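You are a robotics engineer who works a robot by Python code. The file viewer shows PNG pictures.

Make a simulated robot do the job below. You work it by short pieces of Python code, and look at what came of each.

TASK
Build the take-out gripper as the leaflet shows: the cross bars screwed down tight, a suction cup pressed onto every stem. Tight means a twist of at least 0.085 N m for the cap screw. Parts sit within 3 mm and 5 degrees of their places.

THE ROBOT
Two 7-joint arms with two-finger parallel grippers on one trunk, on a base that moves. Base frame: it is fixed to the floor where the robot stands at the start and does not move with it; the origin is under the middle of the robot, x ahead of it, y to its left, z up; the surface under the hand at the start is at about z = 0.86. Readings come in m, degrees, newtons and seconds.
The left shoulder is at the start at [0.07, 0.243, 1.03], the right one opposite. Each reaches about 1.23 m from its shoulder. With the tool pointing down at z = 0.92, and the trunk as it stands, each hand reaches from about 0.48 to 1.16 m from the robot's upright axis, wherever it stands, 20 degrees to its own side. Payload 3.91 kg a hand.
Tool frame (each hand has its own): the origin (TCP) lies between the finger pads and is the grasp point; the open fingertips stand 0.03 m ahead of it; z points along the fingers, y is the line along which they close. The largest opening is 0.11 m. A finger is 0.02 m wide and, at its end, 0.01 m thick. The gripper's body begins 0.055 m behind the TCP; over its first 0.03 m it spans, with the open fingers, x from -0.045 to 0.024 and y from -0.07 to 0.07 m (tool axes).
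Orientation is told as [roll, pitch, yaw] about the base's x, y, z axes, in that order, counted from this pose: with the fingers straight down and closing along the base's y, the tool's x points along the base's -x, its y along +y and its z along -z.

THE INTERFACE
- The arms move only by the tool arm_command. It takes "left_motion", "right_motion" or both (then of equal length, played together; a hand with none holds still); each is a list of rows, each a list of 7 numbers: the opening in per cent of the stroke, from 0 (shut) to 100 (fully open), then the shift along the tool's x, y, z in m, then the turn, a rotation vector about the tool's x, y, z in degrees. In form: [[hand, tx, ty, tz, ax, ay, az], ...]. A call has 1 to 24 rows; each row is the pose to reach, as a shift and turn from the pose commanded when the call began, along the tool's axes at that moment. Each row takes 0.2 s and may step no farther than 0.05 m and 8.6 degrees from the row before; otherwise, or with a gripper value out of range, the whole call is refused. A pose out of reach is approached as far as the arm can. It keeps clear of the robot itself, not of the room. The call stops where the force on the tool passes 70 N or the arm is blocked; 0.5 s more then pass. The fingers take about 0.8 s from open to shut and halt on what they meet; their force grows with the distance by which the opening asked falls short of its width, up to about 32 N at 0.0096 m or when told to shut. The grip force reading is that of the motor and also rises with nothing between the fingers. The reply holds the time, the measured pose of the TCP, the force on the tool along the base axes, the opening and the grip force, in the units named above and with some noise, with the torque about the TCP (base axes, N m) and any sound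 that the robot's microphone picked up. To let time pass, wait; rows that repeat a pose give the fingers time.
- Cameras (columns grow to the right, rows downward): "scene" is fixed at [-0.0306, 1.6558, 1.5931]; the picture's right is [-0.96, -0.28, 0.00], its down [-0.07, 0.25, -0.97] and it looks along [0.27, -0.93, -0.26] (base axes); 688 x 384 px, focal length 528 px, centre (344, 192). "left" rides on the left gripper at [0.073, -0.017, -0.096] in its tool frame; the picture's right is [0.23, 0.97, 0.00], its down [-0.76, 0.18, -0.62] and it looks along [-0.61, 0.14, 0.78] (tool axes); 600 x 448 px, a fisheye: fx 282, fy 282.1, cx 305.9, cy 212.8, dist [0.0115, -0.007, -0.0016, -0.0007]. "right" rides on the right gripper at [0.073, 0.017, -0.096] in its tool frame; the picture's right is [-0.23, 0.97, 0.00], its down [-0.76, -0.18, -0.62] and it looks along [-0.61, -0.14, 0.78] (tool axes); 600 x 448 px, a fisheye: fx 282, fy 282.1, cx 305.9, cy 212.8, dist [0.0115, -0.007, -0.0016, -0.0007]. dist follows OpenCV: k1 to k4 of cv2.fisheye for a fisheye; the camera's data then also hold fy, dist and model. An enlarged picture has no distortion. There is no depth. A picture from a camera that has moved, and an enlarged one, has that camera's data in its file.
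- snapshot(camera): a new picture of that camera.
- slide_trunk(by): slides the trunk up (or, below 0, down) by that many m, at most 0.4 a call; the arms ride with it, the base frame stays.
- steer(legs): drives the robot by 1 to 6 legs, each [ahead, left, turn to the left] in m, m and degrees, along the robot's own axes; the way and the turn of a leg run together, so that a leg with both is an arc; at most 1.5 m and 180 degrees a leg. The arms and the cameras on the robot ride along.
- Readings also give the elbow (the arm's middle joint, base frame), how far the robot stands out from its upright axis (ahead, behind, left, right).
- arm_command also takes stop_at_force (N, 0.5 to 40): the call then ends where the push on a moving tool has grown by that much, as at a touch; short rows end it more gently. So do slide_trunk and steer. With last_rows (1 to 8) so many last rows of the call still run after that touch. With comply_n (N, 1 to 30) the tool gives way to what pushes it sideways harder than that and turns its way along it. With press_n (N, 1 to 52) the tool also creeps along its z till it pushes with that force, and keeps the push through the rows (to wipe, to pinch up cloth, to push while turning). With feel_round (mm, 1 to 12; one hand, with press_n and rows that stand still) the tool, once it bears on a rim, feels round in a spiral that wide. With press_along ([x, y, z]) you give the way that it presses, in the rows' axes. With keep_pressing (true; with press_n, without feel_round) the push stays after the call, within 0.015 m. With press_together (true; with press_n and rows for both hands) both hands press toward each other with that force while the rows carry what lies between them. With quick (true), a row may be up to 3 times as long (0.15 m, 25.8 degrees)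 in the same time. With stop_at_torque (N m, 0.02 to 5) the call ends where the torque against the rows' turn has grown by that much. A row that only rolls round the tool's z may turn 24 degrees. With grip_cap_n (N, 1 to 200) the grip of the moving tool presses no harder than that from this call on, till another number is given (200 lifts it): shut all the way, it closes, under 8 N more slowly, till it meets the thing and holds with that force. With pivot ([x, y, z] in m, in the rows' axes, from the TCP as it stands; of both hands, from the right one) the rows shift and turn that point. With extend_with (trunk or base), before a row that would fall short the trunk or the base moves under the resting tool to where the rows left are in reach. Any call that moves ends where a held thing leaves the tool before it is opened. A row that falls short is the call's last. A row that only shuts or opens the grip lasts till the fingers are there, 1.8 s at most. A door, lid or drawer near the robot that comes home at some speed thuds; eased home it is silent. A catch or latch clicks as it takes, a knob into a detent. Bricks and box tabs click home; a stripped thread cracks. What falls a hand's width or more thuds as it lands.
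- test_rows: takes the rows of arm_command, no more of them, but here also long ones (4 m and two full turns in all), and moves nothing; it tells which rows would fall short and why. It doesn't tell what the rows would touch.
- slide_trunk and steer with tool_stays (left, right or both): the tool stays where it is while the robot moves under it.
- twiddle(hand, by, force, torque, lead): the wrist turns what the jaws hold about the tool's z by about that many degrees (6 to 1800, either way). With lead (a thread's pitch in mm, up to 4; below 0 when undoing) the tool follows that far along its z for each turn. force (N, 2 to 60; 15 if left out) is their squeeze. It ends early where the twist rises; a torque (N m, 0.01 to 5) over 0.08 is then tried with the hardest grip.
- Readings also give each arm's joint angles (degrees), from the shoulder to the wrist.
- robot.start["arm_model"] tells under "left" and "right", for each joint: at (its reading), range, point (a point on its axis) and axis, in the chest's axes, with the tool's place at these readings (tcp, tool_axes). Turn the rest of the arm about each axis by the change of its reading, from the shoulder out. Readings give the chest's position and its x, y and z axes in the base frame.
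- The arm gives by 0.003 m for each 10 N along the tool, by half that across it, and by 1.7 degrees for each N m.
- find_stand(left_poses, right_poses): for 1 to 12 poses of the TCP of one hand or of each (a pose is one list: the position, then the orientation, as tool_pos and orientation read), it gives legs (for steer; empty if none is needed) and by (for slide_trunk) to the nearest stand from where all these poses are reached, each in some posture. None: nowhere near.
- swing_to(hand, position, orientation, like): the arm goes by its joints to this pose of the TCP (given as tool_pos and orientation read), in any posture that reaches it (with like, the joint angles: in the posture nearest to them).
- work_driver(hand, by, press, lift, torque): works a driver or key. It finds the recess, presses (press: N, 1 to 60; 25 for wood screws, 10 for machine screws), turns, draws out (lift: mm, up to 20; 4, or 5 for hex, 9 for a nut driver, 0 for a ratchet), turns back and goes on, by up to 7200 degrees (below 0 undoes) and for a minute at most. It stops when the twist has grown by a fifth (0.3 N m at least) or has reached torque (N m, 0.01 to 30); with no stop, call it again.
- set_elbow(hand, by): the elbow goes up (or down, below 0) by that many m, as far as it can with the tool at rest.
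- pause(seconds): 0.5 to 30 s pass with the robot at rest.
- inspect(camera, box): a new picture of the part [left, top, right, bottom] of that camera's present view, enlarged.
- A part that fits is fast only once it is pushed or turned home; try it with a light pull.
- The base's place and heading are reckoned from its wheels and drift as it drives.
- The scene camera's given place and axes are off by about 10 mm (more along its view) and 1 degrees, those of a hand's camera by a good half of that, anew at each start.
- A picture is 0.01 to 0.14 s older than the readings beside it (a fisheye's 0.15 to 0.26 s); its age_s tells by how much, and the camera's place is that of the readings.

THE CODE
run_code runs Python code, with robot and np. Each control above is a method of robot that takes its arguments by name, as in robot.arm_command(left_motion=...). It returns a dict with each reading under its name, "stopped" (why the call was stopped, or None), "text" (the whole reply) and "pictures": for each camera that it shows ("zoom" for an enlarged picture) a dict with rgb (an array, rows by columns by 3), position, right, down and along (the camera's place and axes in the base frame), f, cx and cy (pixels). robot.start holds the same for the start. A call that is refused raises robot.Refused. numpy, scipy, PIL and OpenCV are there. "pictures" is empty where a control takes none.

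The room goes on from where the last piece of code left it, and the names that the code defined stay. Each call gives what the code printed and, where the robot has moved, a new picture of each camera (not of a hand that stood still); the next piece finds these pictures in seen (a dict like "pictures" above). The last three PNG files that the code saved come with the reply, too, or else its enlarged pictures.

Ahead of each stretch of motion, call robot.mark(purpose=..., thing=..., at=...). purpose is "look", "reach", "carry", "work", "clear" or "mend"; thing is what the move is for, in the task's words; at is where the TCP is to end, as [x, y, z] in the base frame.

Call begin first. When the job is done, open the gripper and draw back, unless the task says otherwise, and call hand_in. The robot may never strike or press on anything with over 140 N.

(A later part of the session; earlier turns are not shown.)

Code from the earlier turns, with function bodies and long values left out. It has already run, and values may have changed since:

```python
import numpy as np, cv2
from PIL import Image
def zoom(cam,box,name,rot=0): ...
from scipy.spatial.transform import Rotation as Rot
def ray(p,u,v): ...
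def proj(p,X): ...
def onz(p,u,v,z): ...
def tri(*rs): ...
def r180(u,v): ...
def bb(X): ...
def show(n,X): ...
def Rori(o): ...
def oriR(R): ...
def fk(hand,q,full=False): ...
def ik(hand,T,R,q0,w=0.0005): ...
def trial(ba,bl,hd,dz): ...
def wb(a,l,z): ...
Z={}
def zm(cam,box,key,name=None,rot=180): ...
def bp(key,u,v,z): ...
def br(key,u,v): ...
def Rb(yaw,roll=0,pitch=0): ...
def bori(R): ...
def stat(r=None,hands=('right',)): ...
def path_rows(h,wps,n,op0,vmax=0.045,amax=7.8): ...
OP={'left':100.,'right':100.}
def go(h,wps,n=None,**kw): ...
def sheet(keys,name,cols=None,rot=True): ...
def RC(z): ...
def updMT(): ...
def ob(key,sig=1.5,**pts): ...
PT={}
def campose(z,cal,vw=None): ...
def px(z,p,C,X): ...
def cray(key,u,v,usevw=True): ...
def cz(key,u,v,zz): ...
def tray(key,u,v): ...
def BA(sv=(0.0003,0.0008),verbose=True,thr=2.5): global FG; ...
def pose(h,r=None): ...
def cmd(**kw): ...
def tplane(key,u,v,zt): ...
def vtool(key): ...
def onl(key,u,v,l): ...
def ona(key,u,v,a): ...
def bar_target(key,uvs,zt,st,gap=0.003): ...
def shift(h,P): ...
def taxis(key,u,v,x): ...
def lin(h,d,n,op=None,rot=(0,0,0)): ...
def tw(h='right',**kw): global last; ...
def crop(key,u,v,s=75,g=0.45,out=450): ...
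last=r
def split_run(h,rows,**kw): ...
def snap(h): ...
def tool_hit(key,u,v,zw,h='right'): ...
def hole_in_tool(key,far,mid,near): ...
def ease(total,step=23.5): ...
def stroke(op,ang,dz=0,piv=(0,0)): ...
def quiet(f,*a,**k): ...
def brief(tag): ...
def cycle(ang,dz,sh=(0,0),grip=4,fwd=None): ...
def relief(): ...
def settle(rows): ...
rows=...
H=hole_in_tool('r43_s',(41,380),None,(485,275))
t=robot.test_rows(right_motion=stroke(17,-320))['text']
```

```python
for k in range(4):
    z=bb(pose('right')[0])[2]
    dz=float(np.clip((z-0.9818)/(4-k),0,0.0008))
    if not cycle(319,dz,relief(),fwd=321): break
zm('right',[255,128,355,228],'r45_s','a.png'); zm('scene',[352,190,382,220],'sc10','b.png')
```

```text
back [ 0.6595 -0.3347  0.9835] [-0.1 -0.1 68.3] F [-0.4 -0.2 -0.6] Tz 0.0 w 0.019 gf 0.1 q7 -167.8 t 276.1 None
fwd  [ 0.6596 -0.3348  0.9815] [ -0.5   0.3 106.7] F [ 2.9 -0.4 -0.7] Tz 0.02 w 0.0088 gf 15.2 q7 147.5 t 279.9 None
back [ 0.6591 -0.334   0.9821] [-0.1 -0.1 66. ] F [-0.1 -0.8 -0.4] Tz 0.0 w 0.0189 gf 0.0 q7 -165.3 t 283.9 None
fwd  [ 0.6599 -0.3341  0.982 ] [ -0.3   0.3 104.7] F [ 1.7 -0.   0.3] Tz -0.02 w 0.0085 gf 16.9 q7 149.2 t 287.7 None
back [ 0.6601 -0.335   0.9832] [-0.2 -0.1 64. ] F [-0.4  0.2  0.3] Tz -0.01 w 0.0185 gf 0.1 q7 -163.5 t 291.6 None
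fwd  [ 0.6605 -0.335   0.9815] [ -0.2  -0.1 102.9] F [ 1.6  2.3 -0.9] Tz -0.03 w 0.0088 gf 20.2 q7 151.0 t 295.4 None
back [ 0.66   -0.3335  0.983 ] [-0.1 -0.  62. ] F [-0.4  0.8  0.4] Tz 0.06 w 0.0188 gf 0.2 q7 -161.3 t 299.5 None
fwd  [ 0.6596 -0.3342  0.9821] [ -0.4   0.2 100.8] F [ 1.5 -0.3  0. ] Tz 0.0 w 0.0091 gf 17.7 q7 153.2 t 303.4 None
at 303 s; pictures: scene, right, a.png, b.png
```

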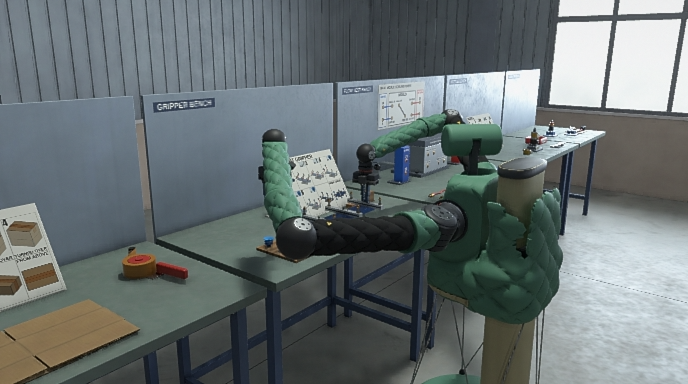

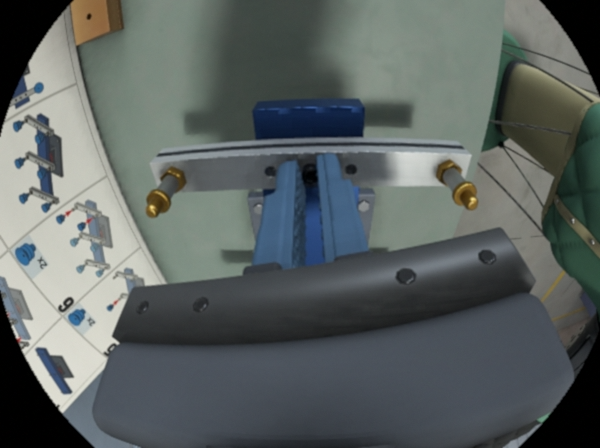

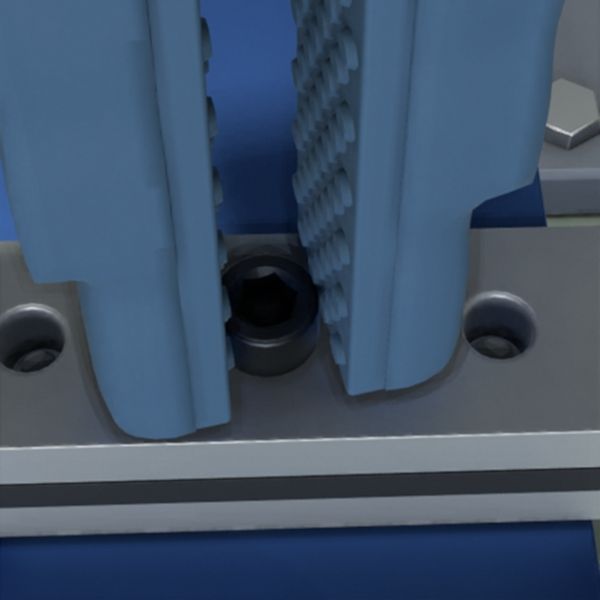

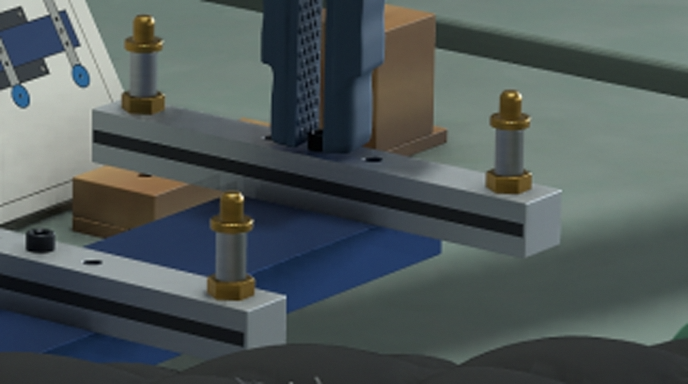

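```python
robot.mark(purpose='clear',thing='cap screw',at=wb(0.66,-0.336,1.005).tolist())
r=cmd(right_motion=[[19,0,0,0,0,0,0]])
robot.mark(purpose='reach',thing='hex key',at=wb(0.8315,-0.5995,0.982).tolist())
wps=[((0.66,-0.337,1.005),Rb(108),22),((0.70,-0.44,1.055),Rb(175),32),((0.80,-0.57,1.06),Rb(-110),36),((0.8315,-0.5995,1.04),Rb(-90),36)]
rows=path_rows('right',wps,None,OP['right']); t=robot.test_rows(right_motion=rows.tolist())['text']; print(len(rows),t)
if 'every row' in t:
    r=cmd(right_motion=rows)
    zm('right',[240,60,380,220],'r46_k','a.png')
```

```text
right pos [ 0.6608 -0.3351  0.9828] ori [ -0.3   0.2 100.8] F [ 0.  -0.1  0. ] T [ 0.04  0.02 -0.01] w 0.0208 gf 0.1 q [127.6, 39.1, -115.8, 122.1, -66.1, 75.4, 153.1] elb [ 0.48 -0.8   1.29]
t 304.1 stopped: None
  > right joints allow a turn about the tool's z of: [40.0, -330.0]
right mean pose [ 0.6603 -0.3353  0.9824] [ -0.22   0.22 100.84]
23 every row is in reach
right pos [ 0.8322 -0.6005  1.0384] ori [ -0.2   0.3 -90.1] F [0.4 0.6 0.1] T [0. 0. 0.] w 0.0392 gf 0.1 q [113.9, 55.7, -100.4, 97.7, -75.5, 97.2, -47.7] elb [ 0.43 -0.91  1.16]
t 309.3 stopped: None
  > right joints allow a turn about the tool's z of: [220.0, -120.0]
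right mean pose [ 0.8311 -0.6007  1.0391] [ -0.21   0.22 -90.06]
at 309 s; pictures: scene, right, a.png
```

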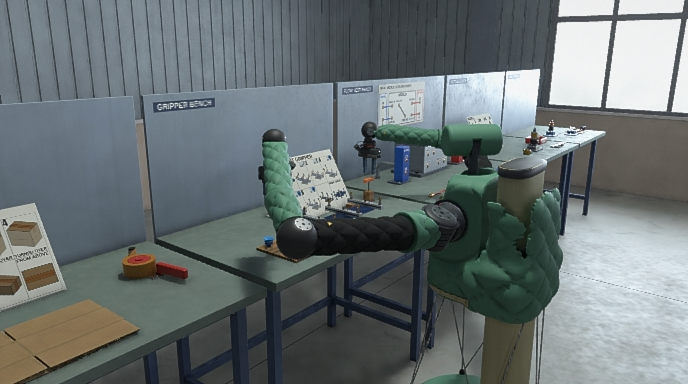

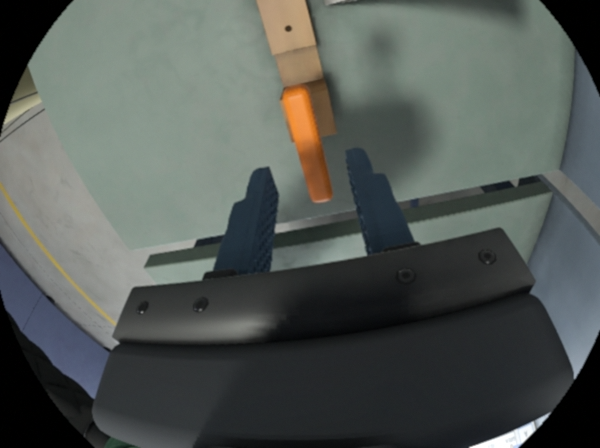

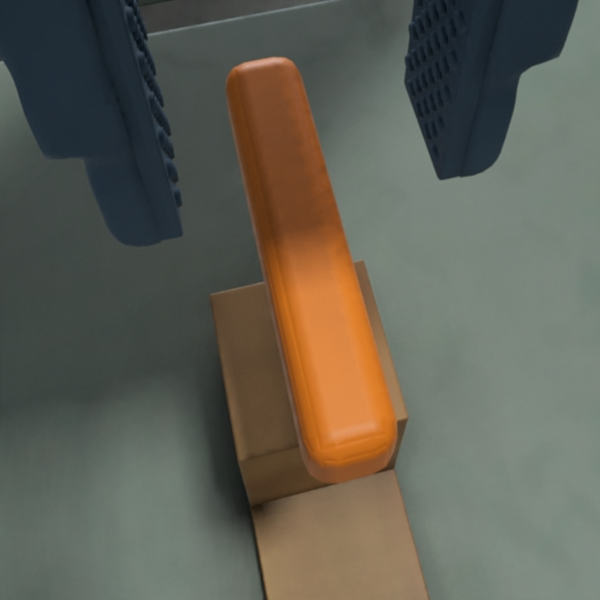

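```python
B=np.array([tool_hit('r46_k',*uv,0.9159)[1] for uv in [(211,294),(363,261),(409,418),(240,461)]]); print(B,B.mean(0))
print('far top',tool_hit('r46_k',263,58,0.984)[1],'near top',tool_hit('r46_k',352,452,0.983)[1],'near bottom',tool_hit('r46_k',353,482,0.969)[1])
Rr=[tool_hit('r46_k',*uv,0.984)[1] for uv in [(301,75),(396,425)]]; Ll=[tool_hit('r46_k',*uv,0.97)[1] for uv in [(228,100),(303,458)]]; print(Rr,Ll)
for A in (Rr,Ll): d=A[0]-A[1]; print(np.degrees(np.arctan2(d[1],d[0])))
zm('scene',[355,165,385,205],'sc11','a.png')
```

```text
[[ 0.8511 -0.6195  0.9159]
 [ 0.8119 -0.6192  0.9159]
 [ 0.8115 -0.5798  0.9159]
 [ 0.851  -0.5797  0.9159]] [ 0.8314 -0.5996  0.9159]
far top [ 0.8306 -0.6388  0.984 ] near top [ 0.8319 -0.5609  0.983 ] near bottom [ 0.8317 -0.5594  0.969 ]
[array([ 0.8239, -0.6328,  0.984 ]), array([ 0.8241, -0.563 ,  0.984 ])] [array([ 0.839 , -0.6396,  0.97  ]), array([ 0.8391, -0.5648,  0.97  ])]
-90.14802175028323
-90.1246033946096
at 309 s; pictures: a.png
```

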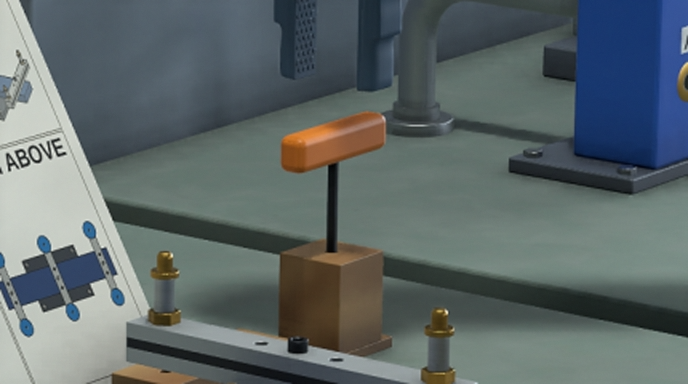

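```python
r=go('right',[((0.8315,-0.5996,1.01),Rb(-90.1),34),((0.8315,-0.5996,0.981),Rb(-90.1),28)],n=5)
zm('right',[235,60,375,230],'r47_k','a.png')
```

```text
rows 5
right pos [ 0.8302 -0.5984  0.9809] ori [  0.   -0.1 -89.9] F [ 0.4 -0.  -0.5] T [ 0.02 -0.    0.03] w 0.0307 gf 0.0 q [111.3, 56.5, -102.5, 99.9, -78.0, 93.0, -47.1] elb [ 0.43 -0.91  1.14]
t 310.7 stopped: None
  > right joints allow a turn about the tool's z of: [220.0, -120.0]
right mean pose [ 0.8304 -0.5993  0.9809] [ -0.    -0.15 -89.94]
at 311 s; pictures: scene, right, a.png
```

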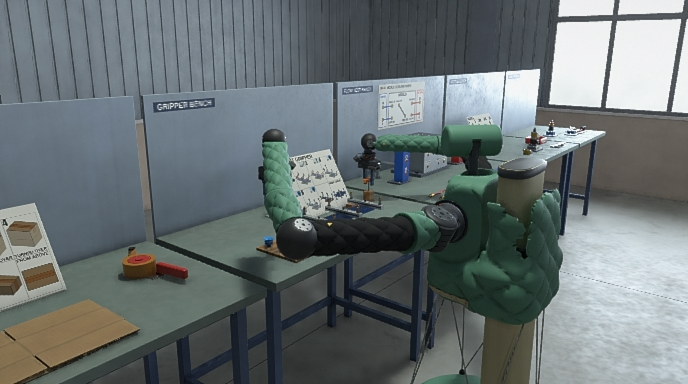

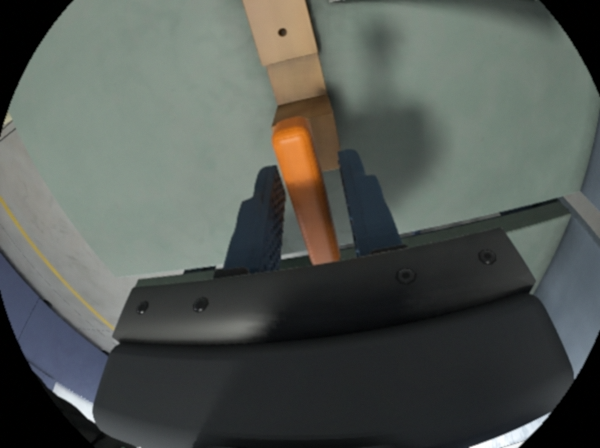

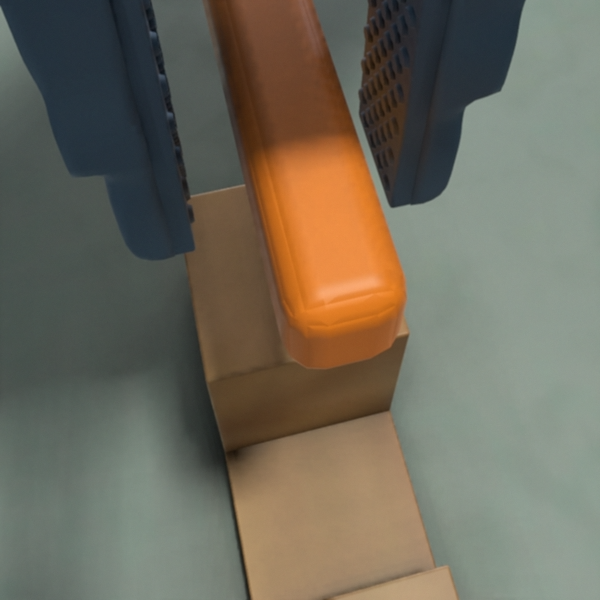

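```python
a=tool_hit('r47_k',409,334,0.9159)[0]; b=tool_hit('r47_k',209,383,0.9159)[0]; print(a,b,'axis',(a+b)/2-[0.0198,0,0])
print('near end top',tool_hit('r47_k',352,322,0.983)[0],'bottom',tool_hit('r47_k',345,366,0.969)[0])
print('sides',tool_hit('r47_k',405,285,0.984)[0],tool_hit('r47_k',282,340,0.97)[0])
```

```text
[ 0.0191 -0.02    0.065 ] [0.0194 0.0189 0.065 ] axis [-0.0006 -0.0006  0.065 ]
near end top [ 0.0388 -0.0004 -0.0022] bottom [ 0.039  -0.      0.0118]
sides [ 0.0363 -0.0075 -0.0031] [0.0342 0.0071 0.0109]
at 311 s; pictures: none, as the robot has not moved
```

```python
r=cmd(right_motion=[[18,-0.0007,-0.0004,0,0,0,0],[6,-0.0008,-0.0004,0,0,0,0],[0,-0.0008,-0.0004,0,0,0,0],[0,-0.0008,-0.0004,0,0,0,0]])
KEYHOME=pose('right'); zm('right',[235,60,375,230],'r48_k')
if 0.012<r['right_width']<0.02:
    robot.mark(purpose='carry',thing='hex key',at=wb(0.658,-0.0143,1.08).tolist())
    r=cmd(right_motion=[[0,0,0,-z,0,0,0] for z in (0.008,0.025,0.05,0.075,0.09)])
    zm('right',[235,60,375,230],'r49_k'); sheet(['r48_k','r49_k'],'a.png'); zm('scene',[352,148,388,196],'sc12','b.png')
```

```text
right pos [ 0.8316 -0.5995  0.982 ] ori [  0.4  -0.2 -89.9] F [ 0.4 -1.8 -0.1] T [-0.04  0.02 -0.03] w 0.0151 gf 31.9 q [111.3, 56.6, -102.5, 99.9, -78.2, 93.0, -47.2] elb [ 0.43 -0.91  1.14]
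t 312.1 stopped: None
  > right joints allow a turn about the tool's z of: [220.0, -120.0]
right mean pose [ 0.8318 -0.5997  0.9815] [  0.36  -0.18 -89.91]
right pos [ 0.8305 -0.6005  1.0718] ori [  0.4  -0.2 -89.9] F [-0.2 -0.2 -0.4] T [0.01 0.01 0.01] w 0.0151 gf 32.2 q [115.8, 55.1, -99.6, 96.5, -74.7, 99.4, -48.0] elb [ 0.43 -0.9   1.17]
t 313.6 stopped: None
  > right joints allow a turn about the tool's z of: [220.0, -120.0]
right mean pose [ 0.8304 -0.6002  1.0715] [  0.35  -0.16 -89.91]
at 314 s; pictures: scene, right, a.png, b.png
```

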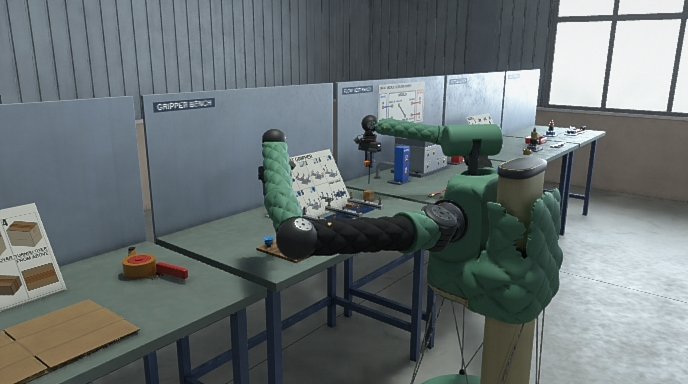

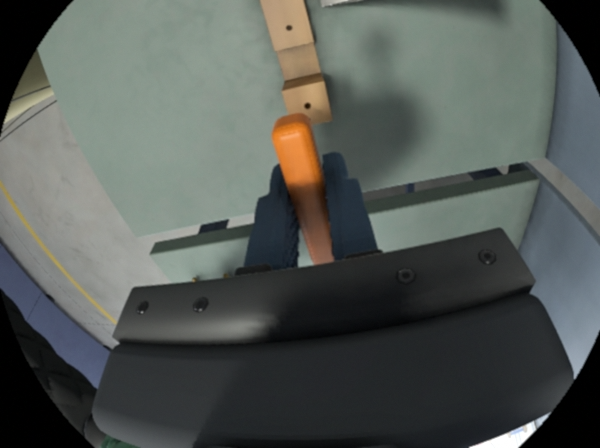

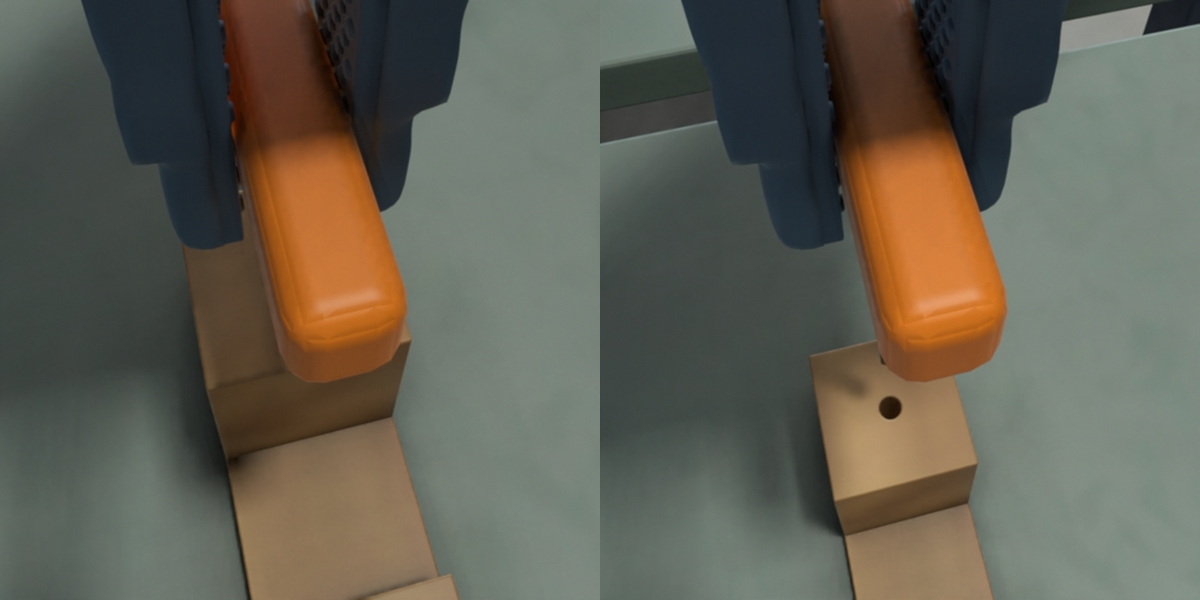

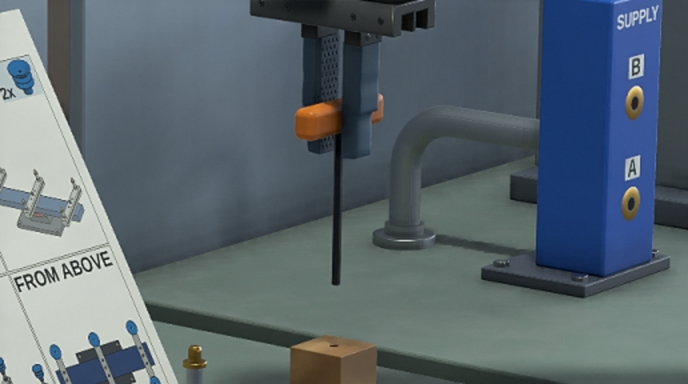

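```python
h=PT['bLm']; R0=pose('right')[1]
wps=[((0.80,-0.565,1.095),R0,0),((0.69,-0.40,1.12),R0,0),((0.66,-0.15,1.118),R0,0),((h[0],h[1],1.084),R0,0)]
rows=settle(path_rows('right',wps,None,0)); t=robot.test_rows(right_motion=rows.tolist())['text']; print(len(rows),t)
if 'every row' in t:
    r=cmd(right_motion=rows)
    zm('right',[260,75,360,175],'r50_k'); zm('left',[70,110,110,150],'l24_L'); sheet(['r50_k','l24_L'],'a.png'); zm('left',[30,110,110,230],'l24_K','b.png'); zm('scene',[300,175,340,225],'sc13','c.png')
```

```text
18 every row is in reach
right pos [ 0.6582 -0.0117  1.086 ] ori [  0.4  -0.1 -89.9] F [ 0.1  0.6 -0.8] T [ 0.01 -0.02  0.  ] w 0.0151 gf 32.5 q [119.2, 7.7, -94.2, 96.7, -62.0, 86.7, -2.3] elb [ 0.59 -0.51  1.29]
t 317.4 stopped: None
  > right joints allow a turn about the tool's z of: [210.0, -170.0]
right mean pose [ 0.657  -0.0118  1.0862] [  0.38  -0.13 -89.94]
at 317 s; pictures: scene, right, a.png, b.png, c.png
```

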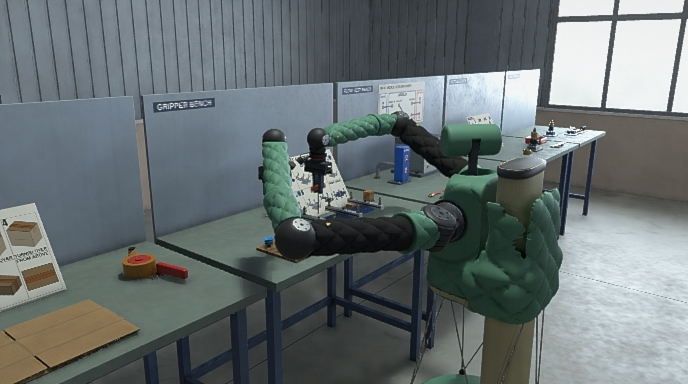

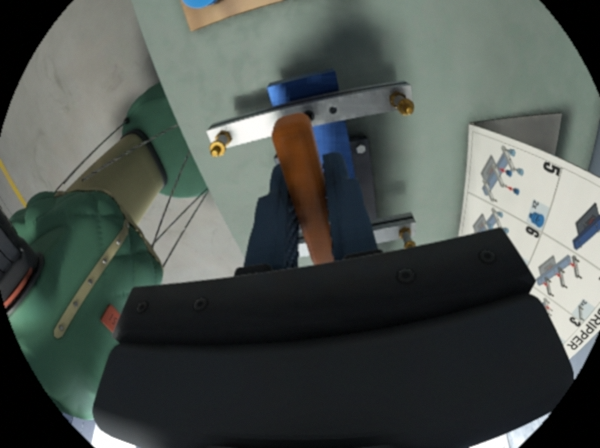

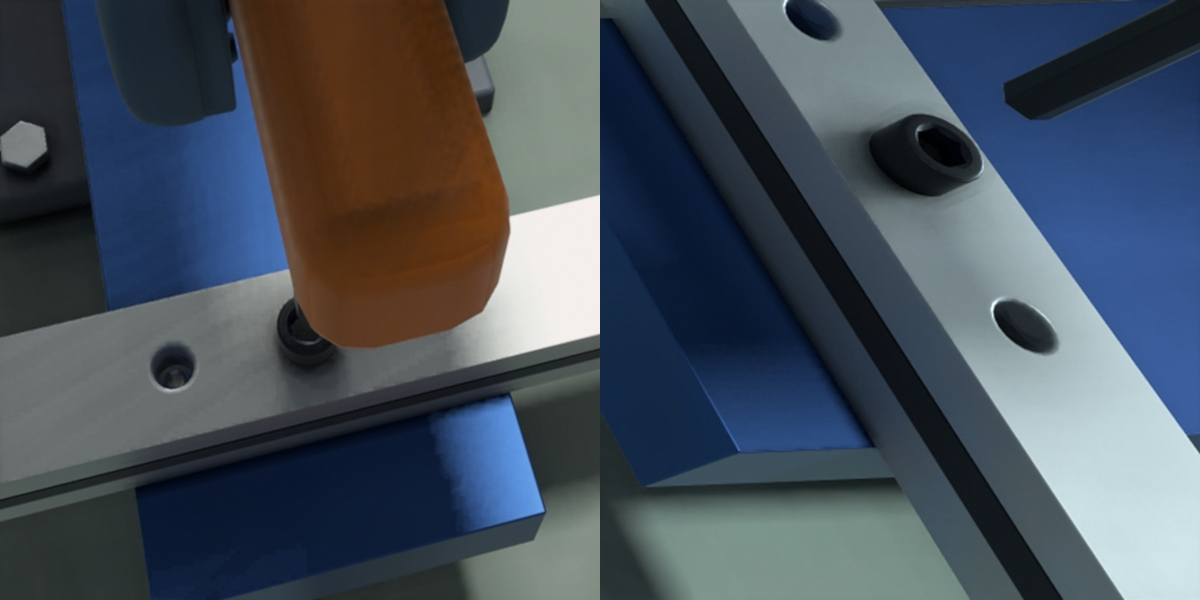

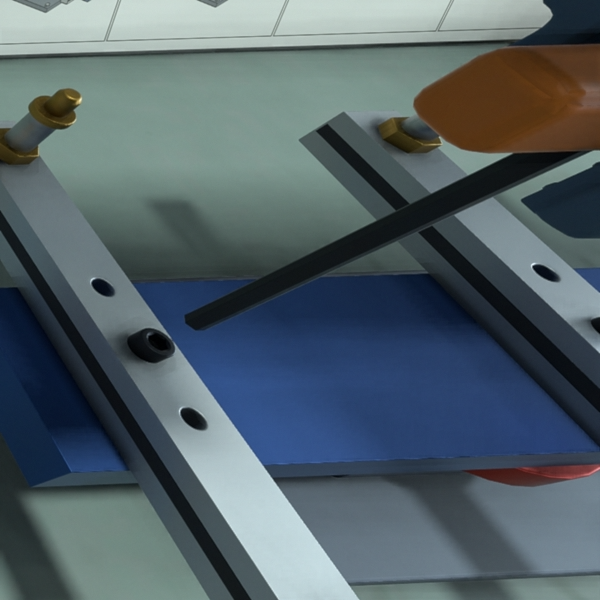

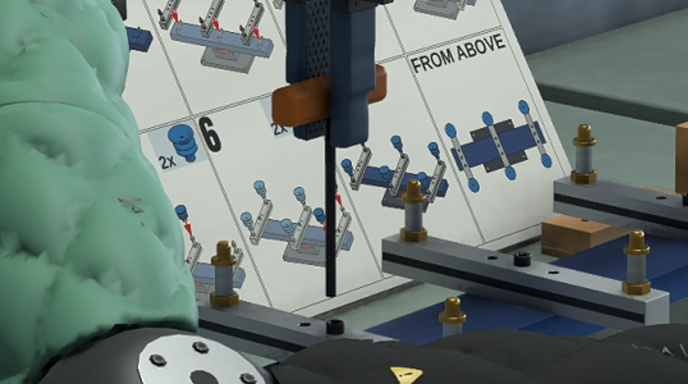

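```python
def rel_ray(key,uv,uvref,Xref):
    z=Z[key]
    if z['cam']=='scene': (o,d),(o0,d0)=ray(z,*uv),ray(z,*uvref)
    else: (o,d),(o0,d0)=cray(key,*uv),cray(key,*uvref)
    v=Xref-o0; v/=np.linalg.norm(v); Rr=Rot.align_vectors([v],[d0])[0]
    return o,Rr.apply(d)
HL=np.array([PT['bLm'][0],PT['bLm'][1],0.956])
X,e=tri(rel_ray('l24_L',(426,100),(347,146),wb(*HL)),rel_ray('sc13',(331,295.5),(335,322),wb(*HL))); print('tip-head',bb(X)-HL,e)
print('head in tool',tool_hit('r50_k',305,328,0.956),'hole f',tool_hit('r50_k',174,367,0.950))
o,d=rel_ray('l24_L',(426,100),(347,146),wb(*HL))
for z in (0.967,0.968,0.969,0.970): print(z,bb(o+d*(z-o[2])/d[2])-HL)
```

```text
tip-head [0.0004 0.0022 0.0151] [np.float64(0.0003068189067086671), np.float64(0.0003054700741543351)]
head in tool (array([-0.0012,  0.001 ,  0.1302]), array([ 0.6589, -0.0133,  0.956 ])) hole f (array([-0.0021,  0.022 ,  0.1364]), array([ 0.6799, -0.0142,  0.95  ]))
0.967 [ 0.0018 -0.0029  0.011 ]
0.968 [ 0.0014 -0.0017  0.012 ]
0.969 [ 0.001  -0.0006  0.013 ]
0.97 [0.0006 0.0006 0.014 ]
at 317 s; pictures: none, as the robot has not moved
```

```python
r=cmd(right_motion=[[0,-0.001,-0.0002,0.003,0,0,0],[0,-0.0018,-0.0003,0.008,0,0,0],[0,-0.0019,-0.0003,0.0098,0,0,0]])
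zm('left',[70,110,110,150],'l25_L'); zm('right',[260,75,360,175],'r51_k'); sheet(['r51_k','l25_L'],'a.png'); zm('scene',[300,175,340,225],'sc14','b.png')
```

```text
right pos [ 0.659  -0.0143  1.0755] ori [  0.4  -0.1 -89.9] F [ 0.1 -0.1 -0.6] T [-0.04  0.01  0.01] w 0.0151 gf 32.0 q [118.6, 8.0, -94.6, 97.4, -62.7, 86.1, -2.1] elb [ 0.6  -0.52  1.29]
t 318.4 stopped: None
  > right joints allow a turn about the tool's z of: [210.0, -170.0]
right mean pose [ 0.6591 -0.0148  1.0754] [  0.37  -0.12 -89.89]
at 318 s; pictures: scene, right, a.png, b.png
```

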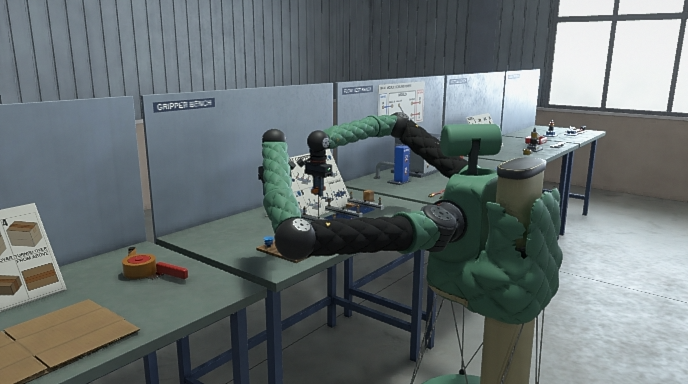

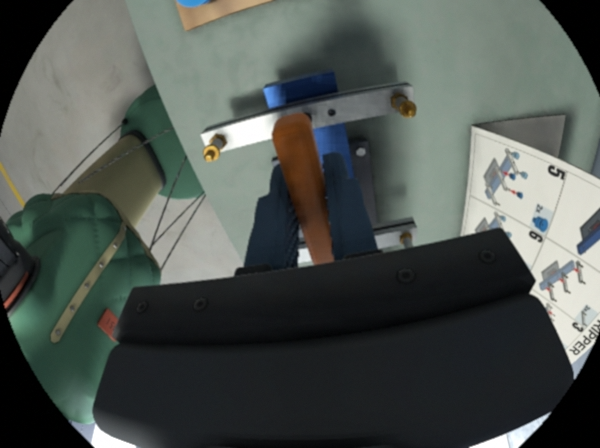

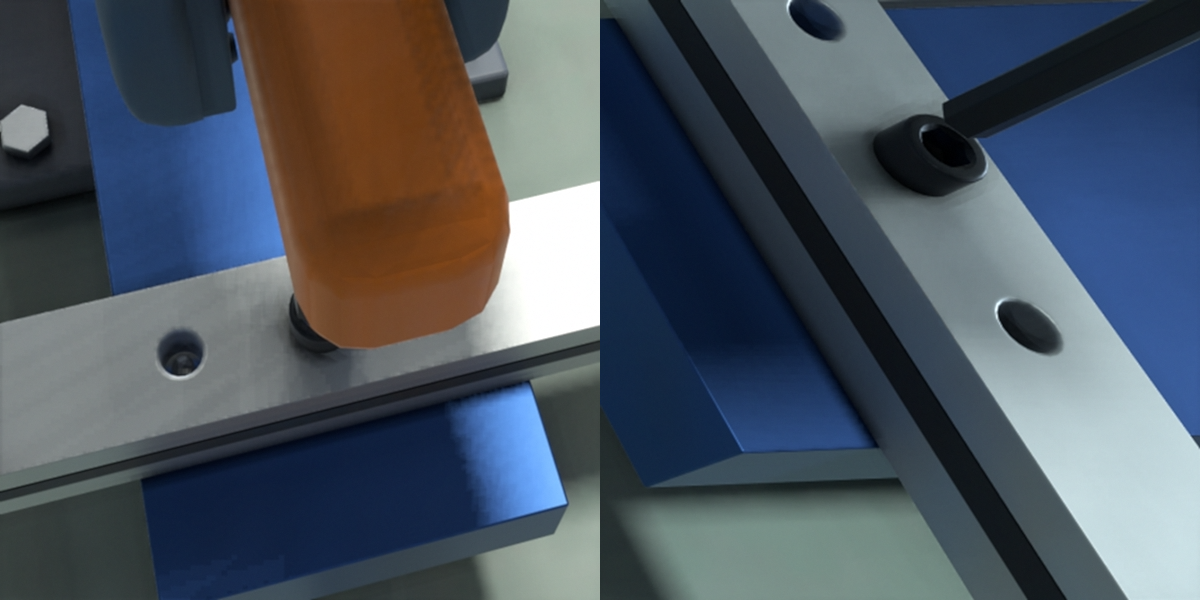

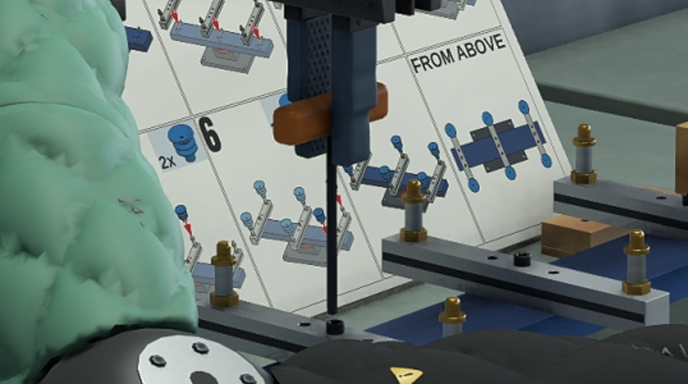

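```python
X,e=tri(rel_ray('l25_L',(365,119),(351,147),wb(*HL)),rel_ray('sc14',(331.5,313),(335,322),wb(*HL))); d=bb(X)-HL; print('tip-head',d,e)
print('hole f',tool_hit('r51_k',181.5,353,0.950))
```

```text
tip-head [0.0022 0.0002 0.0045] [np.float64(6.645795582319699e-05), np.float64(5.968691035460331e-05)]
hole f (array([-0.0003,  0.0201,  0.1255]), array([ 0.6801, -0.0153,  0.95  ]))
at 318 s; pictures: none, as the robot has not moved
```

```python
r=cmd(right_motion=[[0,0,-0.0012,0,0,0,0],[0,-0.0001,-0.002,0,0,0,0]])
robot.mark(purpose='work',thing='cap screw',at=wb(HL[0],HL[1],1.068).tolist())
def wd(**kw):
    global last
    r=robot.work_driver(hand='right',**kw); last=r; stat(r,['right']); snap('right'); return r
r=wd(by=360,press=10,lift=5,torque=0.15)
zm('left',[70,110,110,150],'l26_L'); zm('right',[260,75,360,175],'r52_k'); sheet(['r52_k','l26_L'],'a.png'); zm('scene',[300,175,340,225],'sc15','b.png')
```

```text
right pos [ 0.6564 -0.0144  1.0757] ori [  0.4  -0.2 -89.9] F [ 0.2 -1.3 -0.3] T [ 0.05  0.01 -0.02] w 0.0151 gf 32.2 q [118.7, 8.0, -94.6, 97.7, -62.7, 86.0, -1.9] elb [ 0.6  -0.52  1.29]
t 319.2 stopped: None
  > right joints allow a turn about the tool's z of: [210.0, -170.0]
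right mean pose [ 0.6563 -0.0147  1.0751] [  0.35  -0.17 -89.93]
right pos [ 0.6591 -0.0119  1.0669] ori [   1.3   -1.1 -149.6] F [-0.4 -0.9  1.9] T [-0.06  0.03  0.04] w 0.0151 gf 32.1 q [121.8, 6.7, -98.9, 96.9, -59.3, 83.8, 55.8] elb [ 0.59 -0.5   1.31]
t 359.8 stopped: the twist has grown
  > turned: 4.0
  > stopped: the twist has grown
right mean pose [ 0.6581 -0.0116  1.0678] [   1.24   -1.13 -149.59]
at 360 s; pictures: scene, right, a.png, b.png
```

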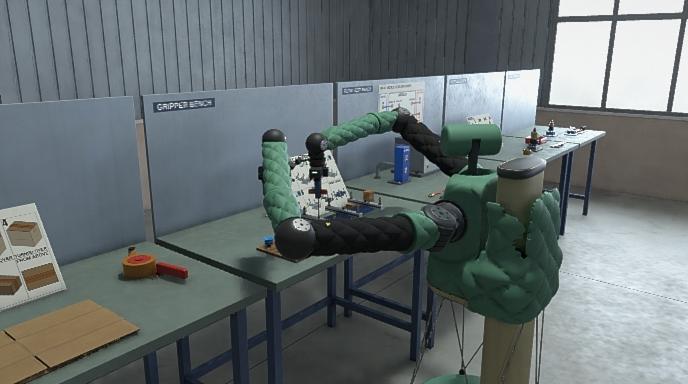

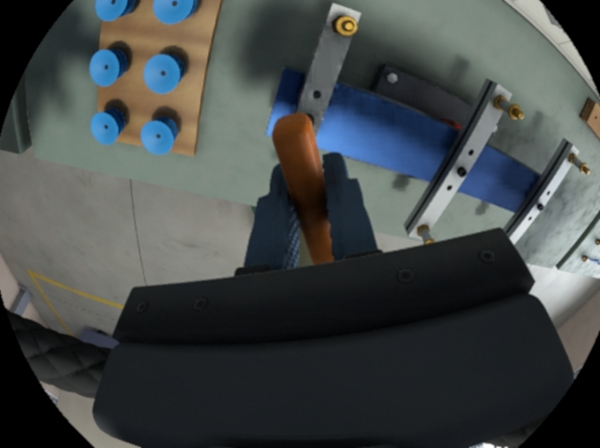

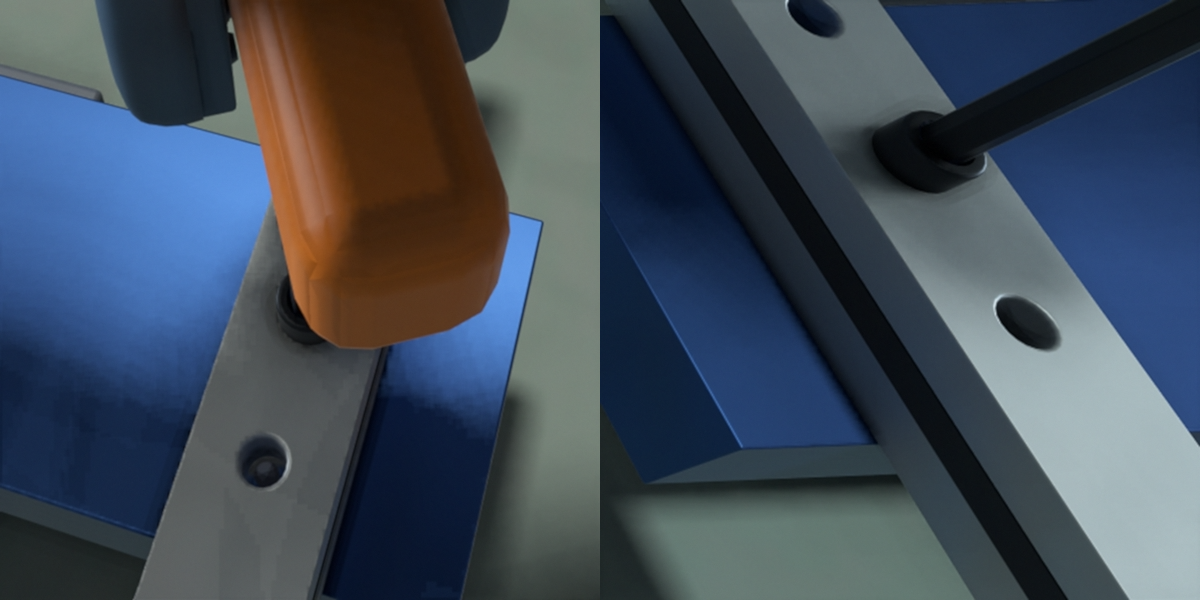

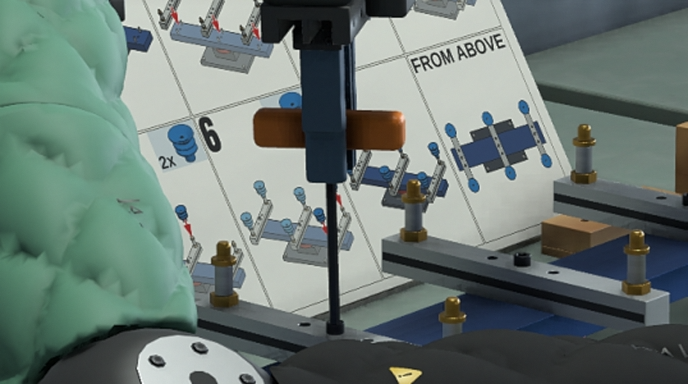

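```python
print(last['text'][-300:])
r=cmd(right_motion=[[0,0,0,0.0005*min(k,3)/3,0,0,1.0*k] for k in range(1,19)],stop_at_torque=0.12)
```

```text
ravel left (down, up): [-0.476, 0.464]
robot x, y, heading: [-0.0515, -0.2433, -22.1]
stands out: [0.711, 0.27, 0.846, 0.331]
chest position: [-0.0393, -0.2405, 1.0316]
chest axes: [[0.9261, -0.3773, -0.0083], [0.3772, 0.9261, -0.0048], [0.0095, 0.0013, 1.0]]
turned: 4.0
stopped: the twist has grown
right pos [ 0.6585 -0.0129  1.0676] ori [   1.    -0.8 -154.8] F [ 1.5  0.9 -1. ] T [ 0.07 -0.04  0.01] w 0.0151 gf 32.0 q [122.3, 6.9, -99.4, 97.2, -58.7, 82.8, 60.5] elb [ 0.58 -0.51  1.31]
t 361.5 stopped: stopped in row 7 (right hand): the torque grew by the amount asked; the commanded pose is now the measured one
  > right joints allow a turn about the tool's z of: [150.0, -240.0]
  > stopped in row 7 (right hand): the torque grew by the amount asked; the commanded pose is now the measured one
right mean pose [ 0.6575 -0.0125  1.0677] [   0.93   -0.8  -154.74]
at 361 s; pictures: scene, right
```

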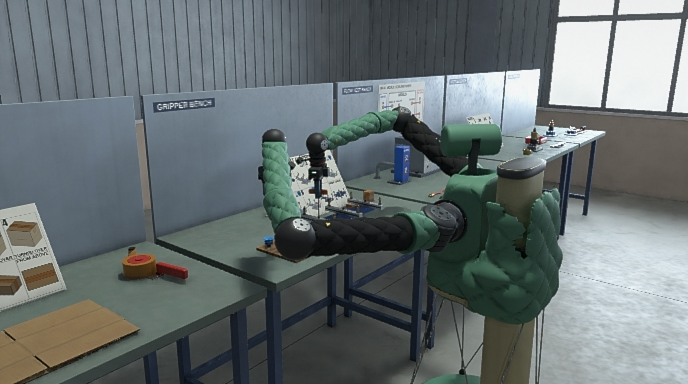

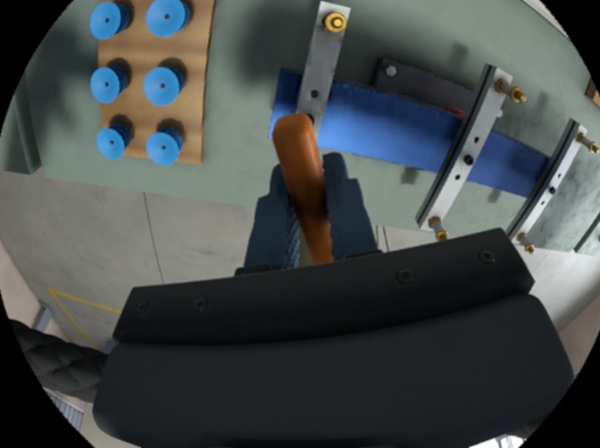

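```python
def lean(step=0.6,goal=0.14,nmax=5):
    for i in range(nmax):
        quiet(cmd,right_motion=[[0,0,0,0,0,0,step]])
        tz=last['right_wrist_torque'][2]; print('yaw',bori(pose('right')[1])[2].round(2),'Tz',tz,'F',last['right_ft_force'],last['stopped'],[l for l in last['text'].split('\n') if 'sound' in l.lower() or 'hear' in l.lower()])
        if tz>=goal: break
lean()
```

```text
yaw -155.07 Tz 0.03 F [0.2, -0.3, -1.3] None []
yaw -155.64 Tz 0.09 F [0.2, -0.1, -1.9] None []
yaw -156.11 Tz 0.15 F [0.3, -0.1, -1.4] None []
at 363 s; pictures: scene
```

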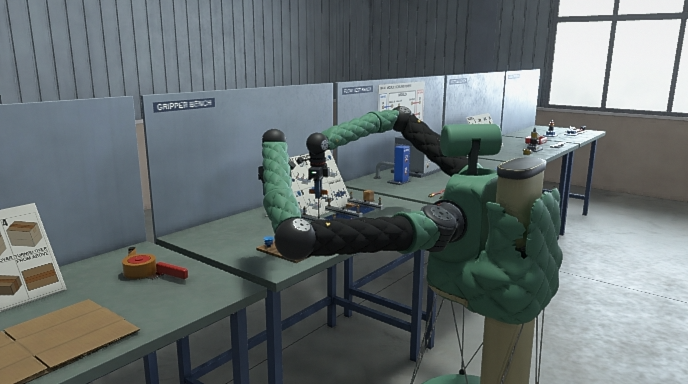

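```python
Image.fromarray(np.hstack([crop('r31_s',271,293),crop('r38_s',268,290),crop('r45_s',270,298)])).save('a.png')
zm('right',[445,137,495,187],'r53_M'); zm('right',[535,172,570,207],'r53_R'); 
def enh(key): return (np.clip(Z[key]['rgb'][::-1,::-1]/255*1.3,0,1)**0.5*255).astype(np.uint8)
Image.fromarray(np.hstack([enh('r53_M'),enh('r53_R')])).save('b.png')
```

```text
at 363 s; pictures: a.png, b.png
```

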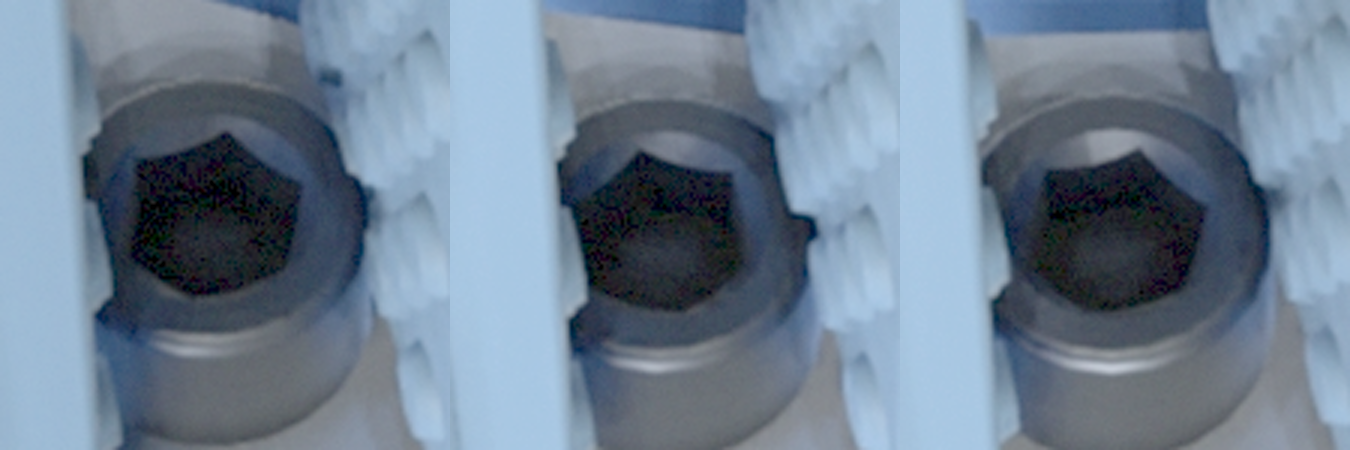

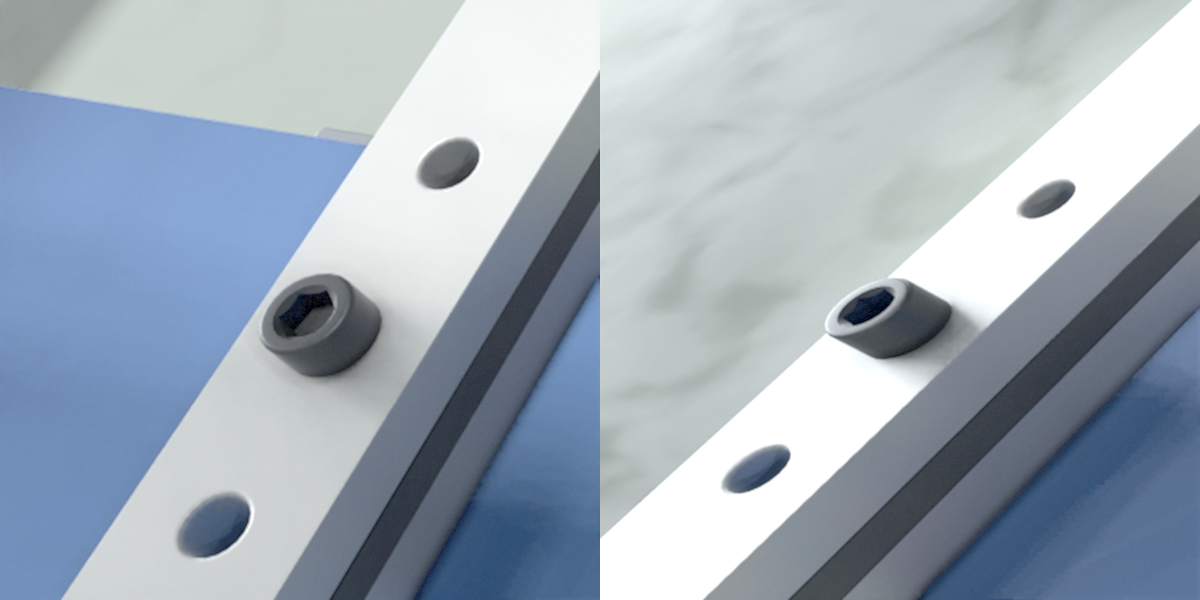

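```python
def hexang(key,c,verts,zt=0.0255):
    P=np.array([tplane(key,c[0]-75+u/3,c[1]-75+v/3,zt) for u,v in verts]); p,R=vtool(key)
    W=np.array([bb(R@x) for x in P])[:,:2]; z=W[:,0]+1j*W[:,1]
    sg=np.sign((np.conj(z[1]-z[0])*(z[2]-z[1])).imag); e=np.exp(1j*sg*np.pi/3*np.arange(len(z)))
    sol=np.linalg.lstsq(np.c_[np.ones(len(z)),e],z,rcond=None)[0]
    print(key,'radius',abs(sol[1]),'vertex angle',np.degrees(np.angle(sol[1]))%60); return np.degrees(np.angle(sol[1]))%60
aL=hexang('r31_s',(271,293),[(131,257),(137,162),(227,131),(302,182),(285,272),(196,297)])
aM=hexang('r38_s',(268,290),[(124,207),(191,150),(283,173),(297,258),(231,311),(141,290)])
aR=hexang('r45_s',(270,298),[(120,257),(147,172),(240,150),(306,209),(277,294),(184,312)])
print('left socket minus key yaw at first contact (-153):',(aL+153)%60)
```

```text
r31_s radius 0.002931661909598499 vertex angle 39.921885937746254
r38_s radius 0.002871514024731749 vertex angle 48.89764119313048
r45_s radius 0.002915587811652796 vertex angle 12.0559501617619
left socket minus key yaw at first contact (-153): 12.921885937746254
at 363 s; pictures: none, as the robot has not moved
```

```python
im=Z['l24_L']['rgb'][::-1,::-1][50:150,385:485]; Image.fromarray(cv2.resize((np.clip(im/255*1.5,0,1)**0.5*255).astype(np.uint8),(600,600),interpolation=cv2.INTER_CUBIC)).save('a.png')
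V=np.array([cz('l24_L',*uv,0.971) for uv in [(405,84),(406,101),(431,120)]]); print(V); 
for i in range(2): d=V[i+1]-V[i]; print(np.linalg.norm(d),np.degrees(np.arctan2(d[1],d[0]))%60)
robot.mark(purpose='clear',thing='cap screw',at=wb(0.658,-0.013,1.085).tolist())
r=cmd(right_motion=[[0,0,0,0,0,0,-3],[0,0,0,-0.003,0,0,-4],[0,0,0,-0.009,0,0,-4],[0,0,0,-0.017,0,0,-4]])
zm('left',[70,110,110,150],'l27_L'); zm('right',[260,75,360,175],'r54_k'); Image.fromarray(np.hstack([enh('r54_k'),enh('l27_L')])).save('b.png')
```

```text
[[ 0.6619 -0.0121  0.971 ]
 [ 0.6596 -0.0106  0.971 ]
 [ 0.657  -0.012   0.971 ]]
0.002760939866855293 26.367869769865166
0.0029917288570850417 28.469007082788437
right pos [ 0.6569 -0.0127  1.0848] ori [   1.1   -0.6 -152.9] F [ 0.1  0.2 -0.3] T [-0.02  0.01 -0.01] w 0.0151 gf 32.1 q [122.8, 7.0, -98.3, 96.5, -58.3, 84.3, 58.5] elb [ 0.58 -0.51  1.32]
t 364.1 stopped: None
  > right joints allow a turn about the tool's z of: [150.0, -240.0]
right mean pose [ 0.6565 -0.0125  1.0843] [   1.15   -0.59 -152.8 ]
at 364 s; pictures: scene, right, a.png, b.png
```

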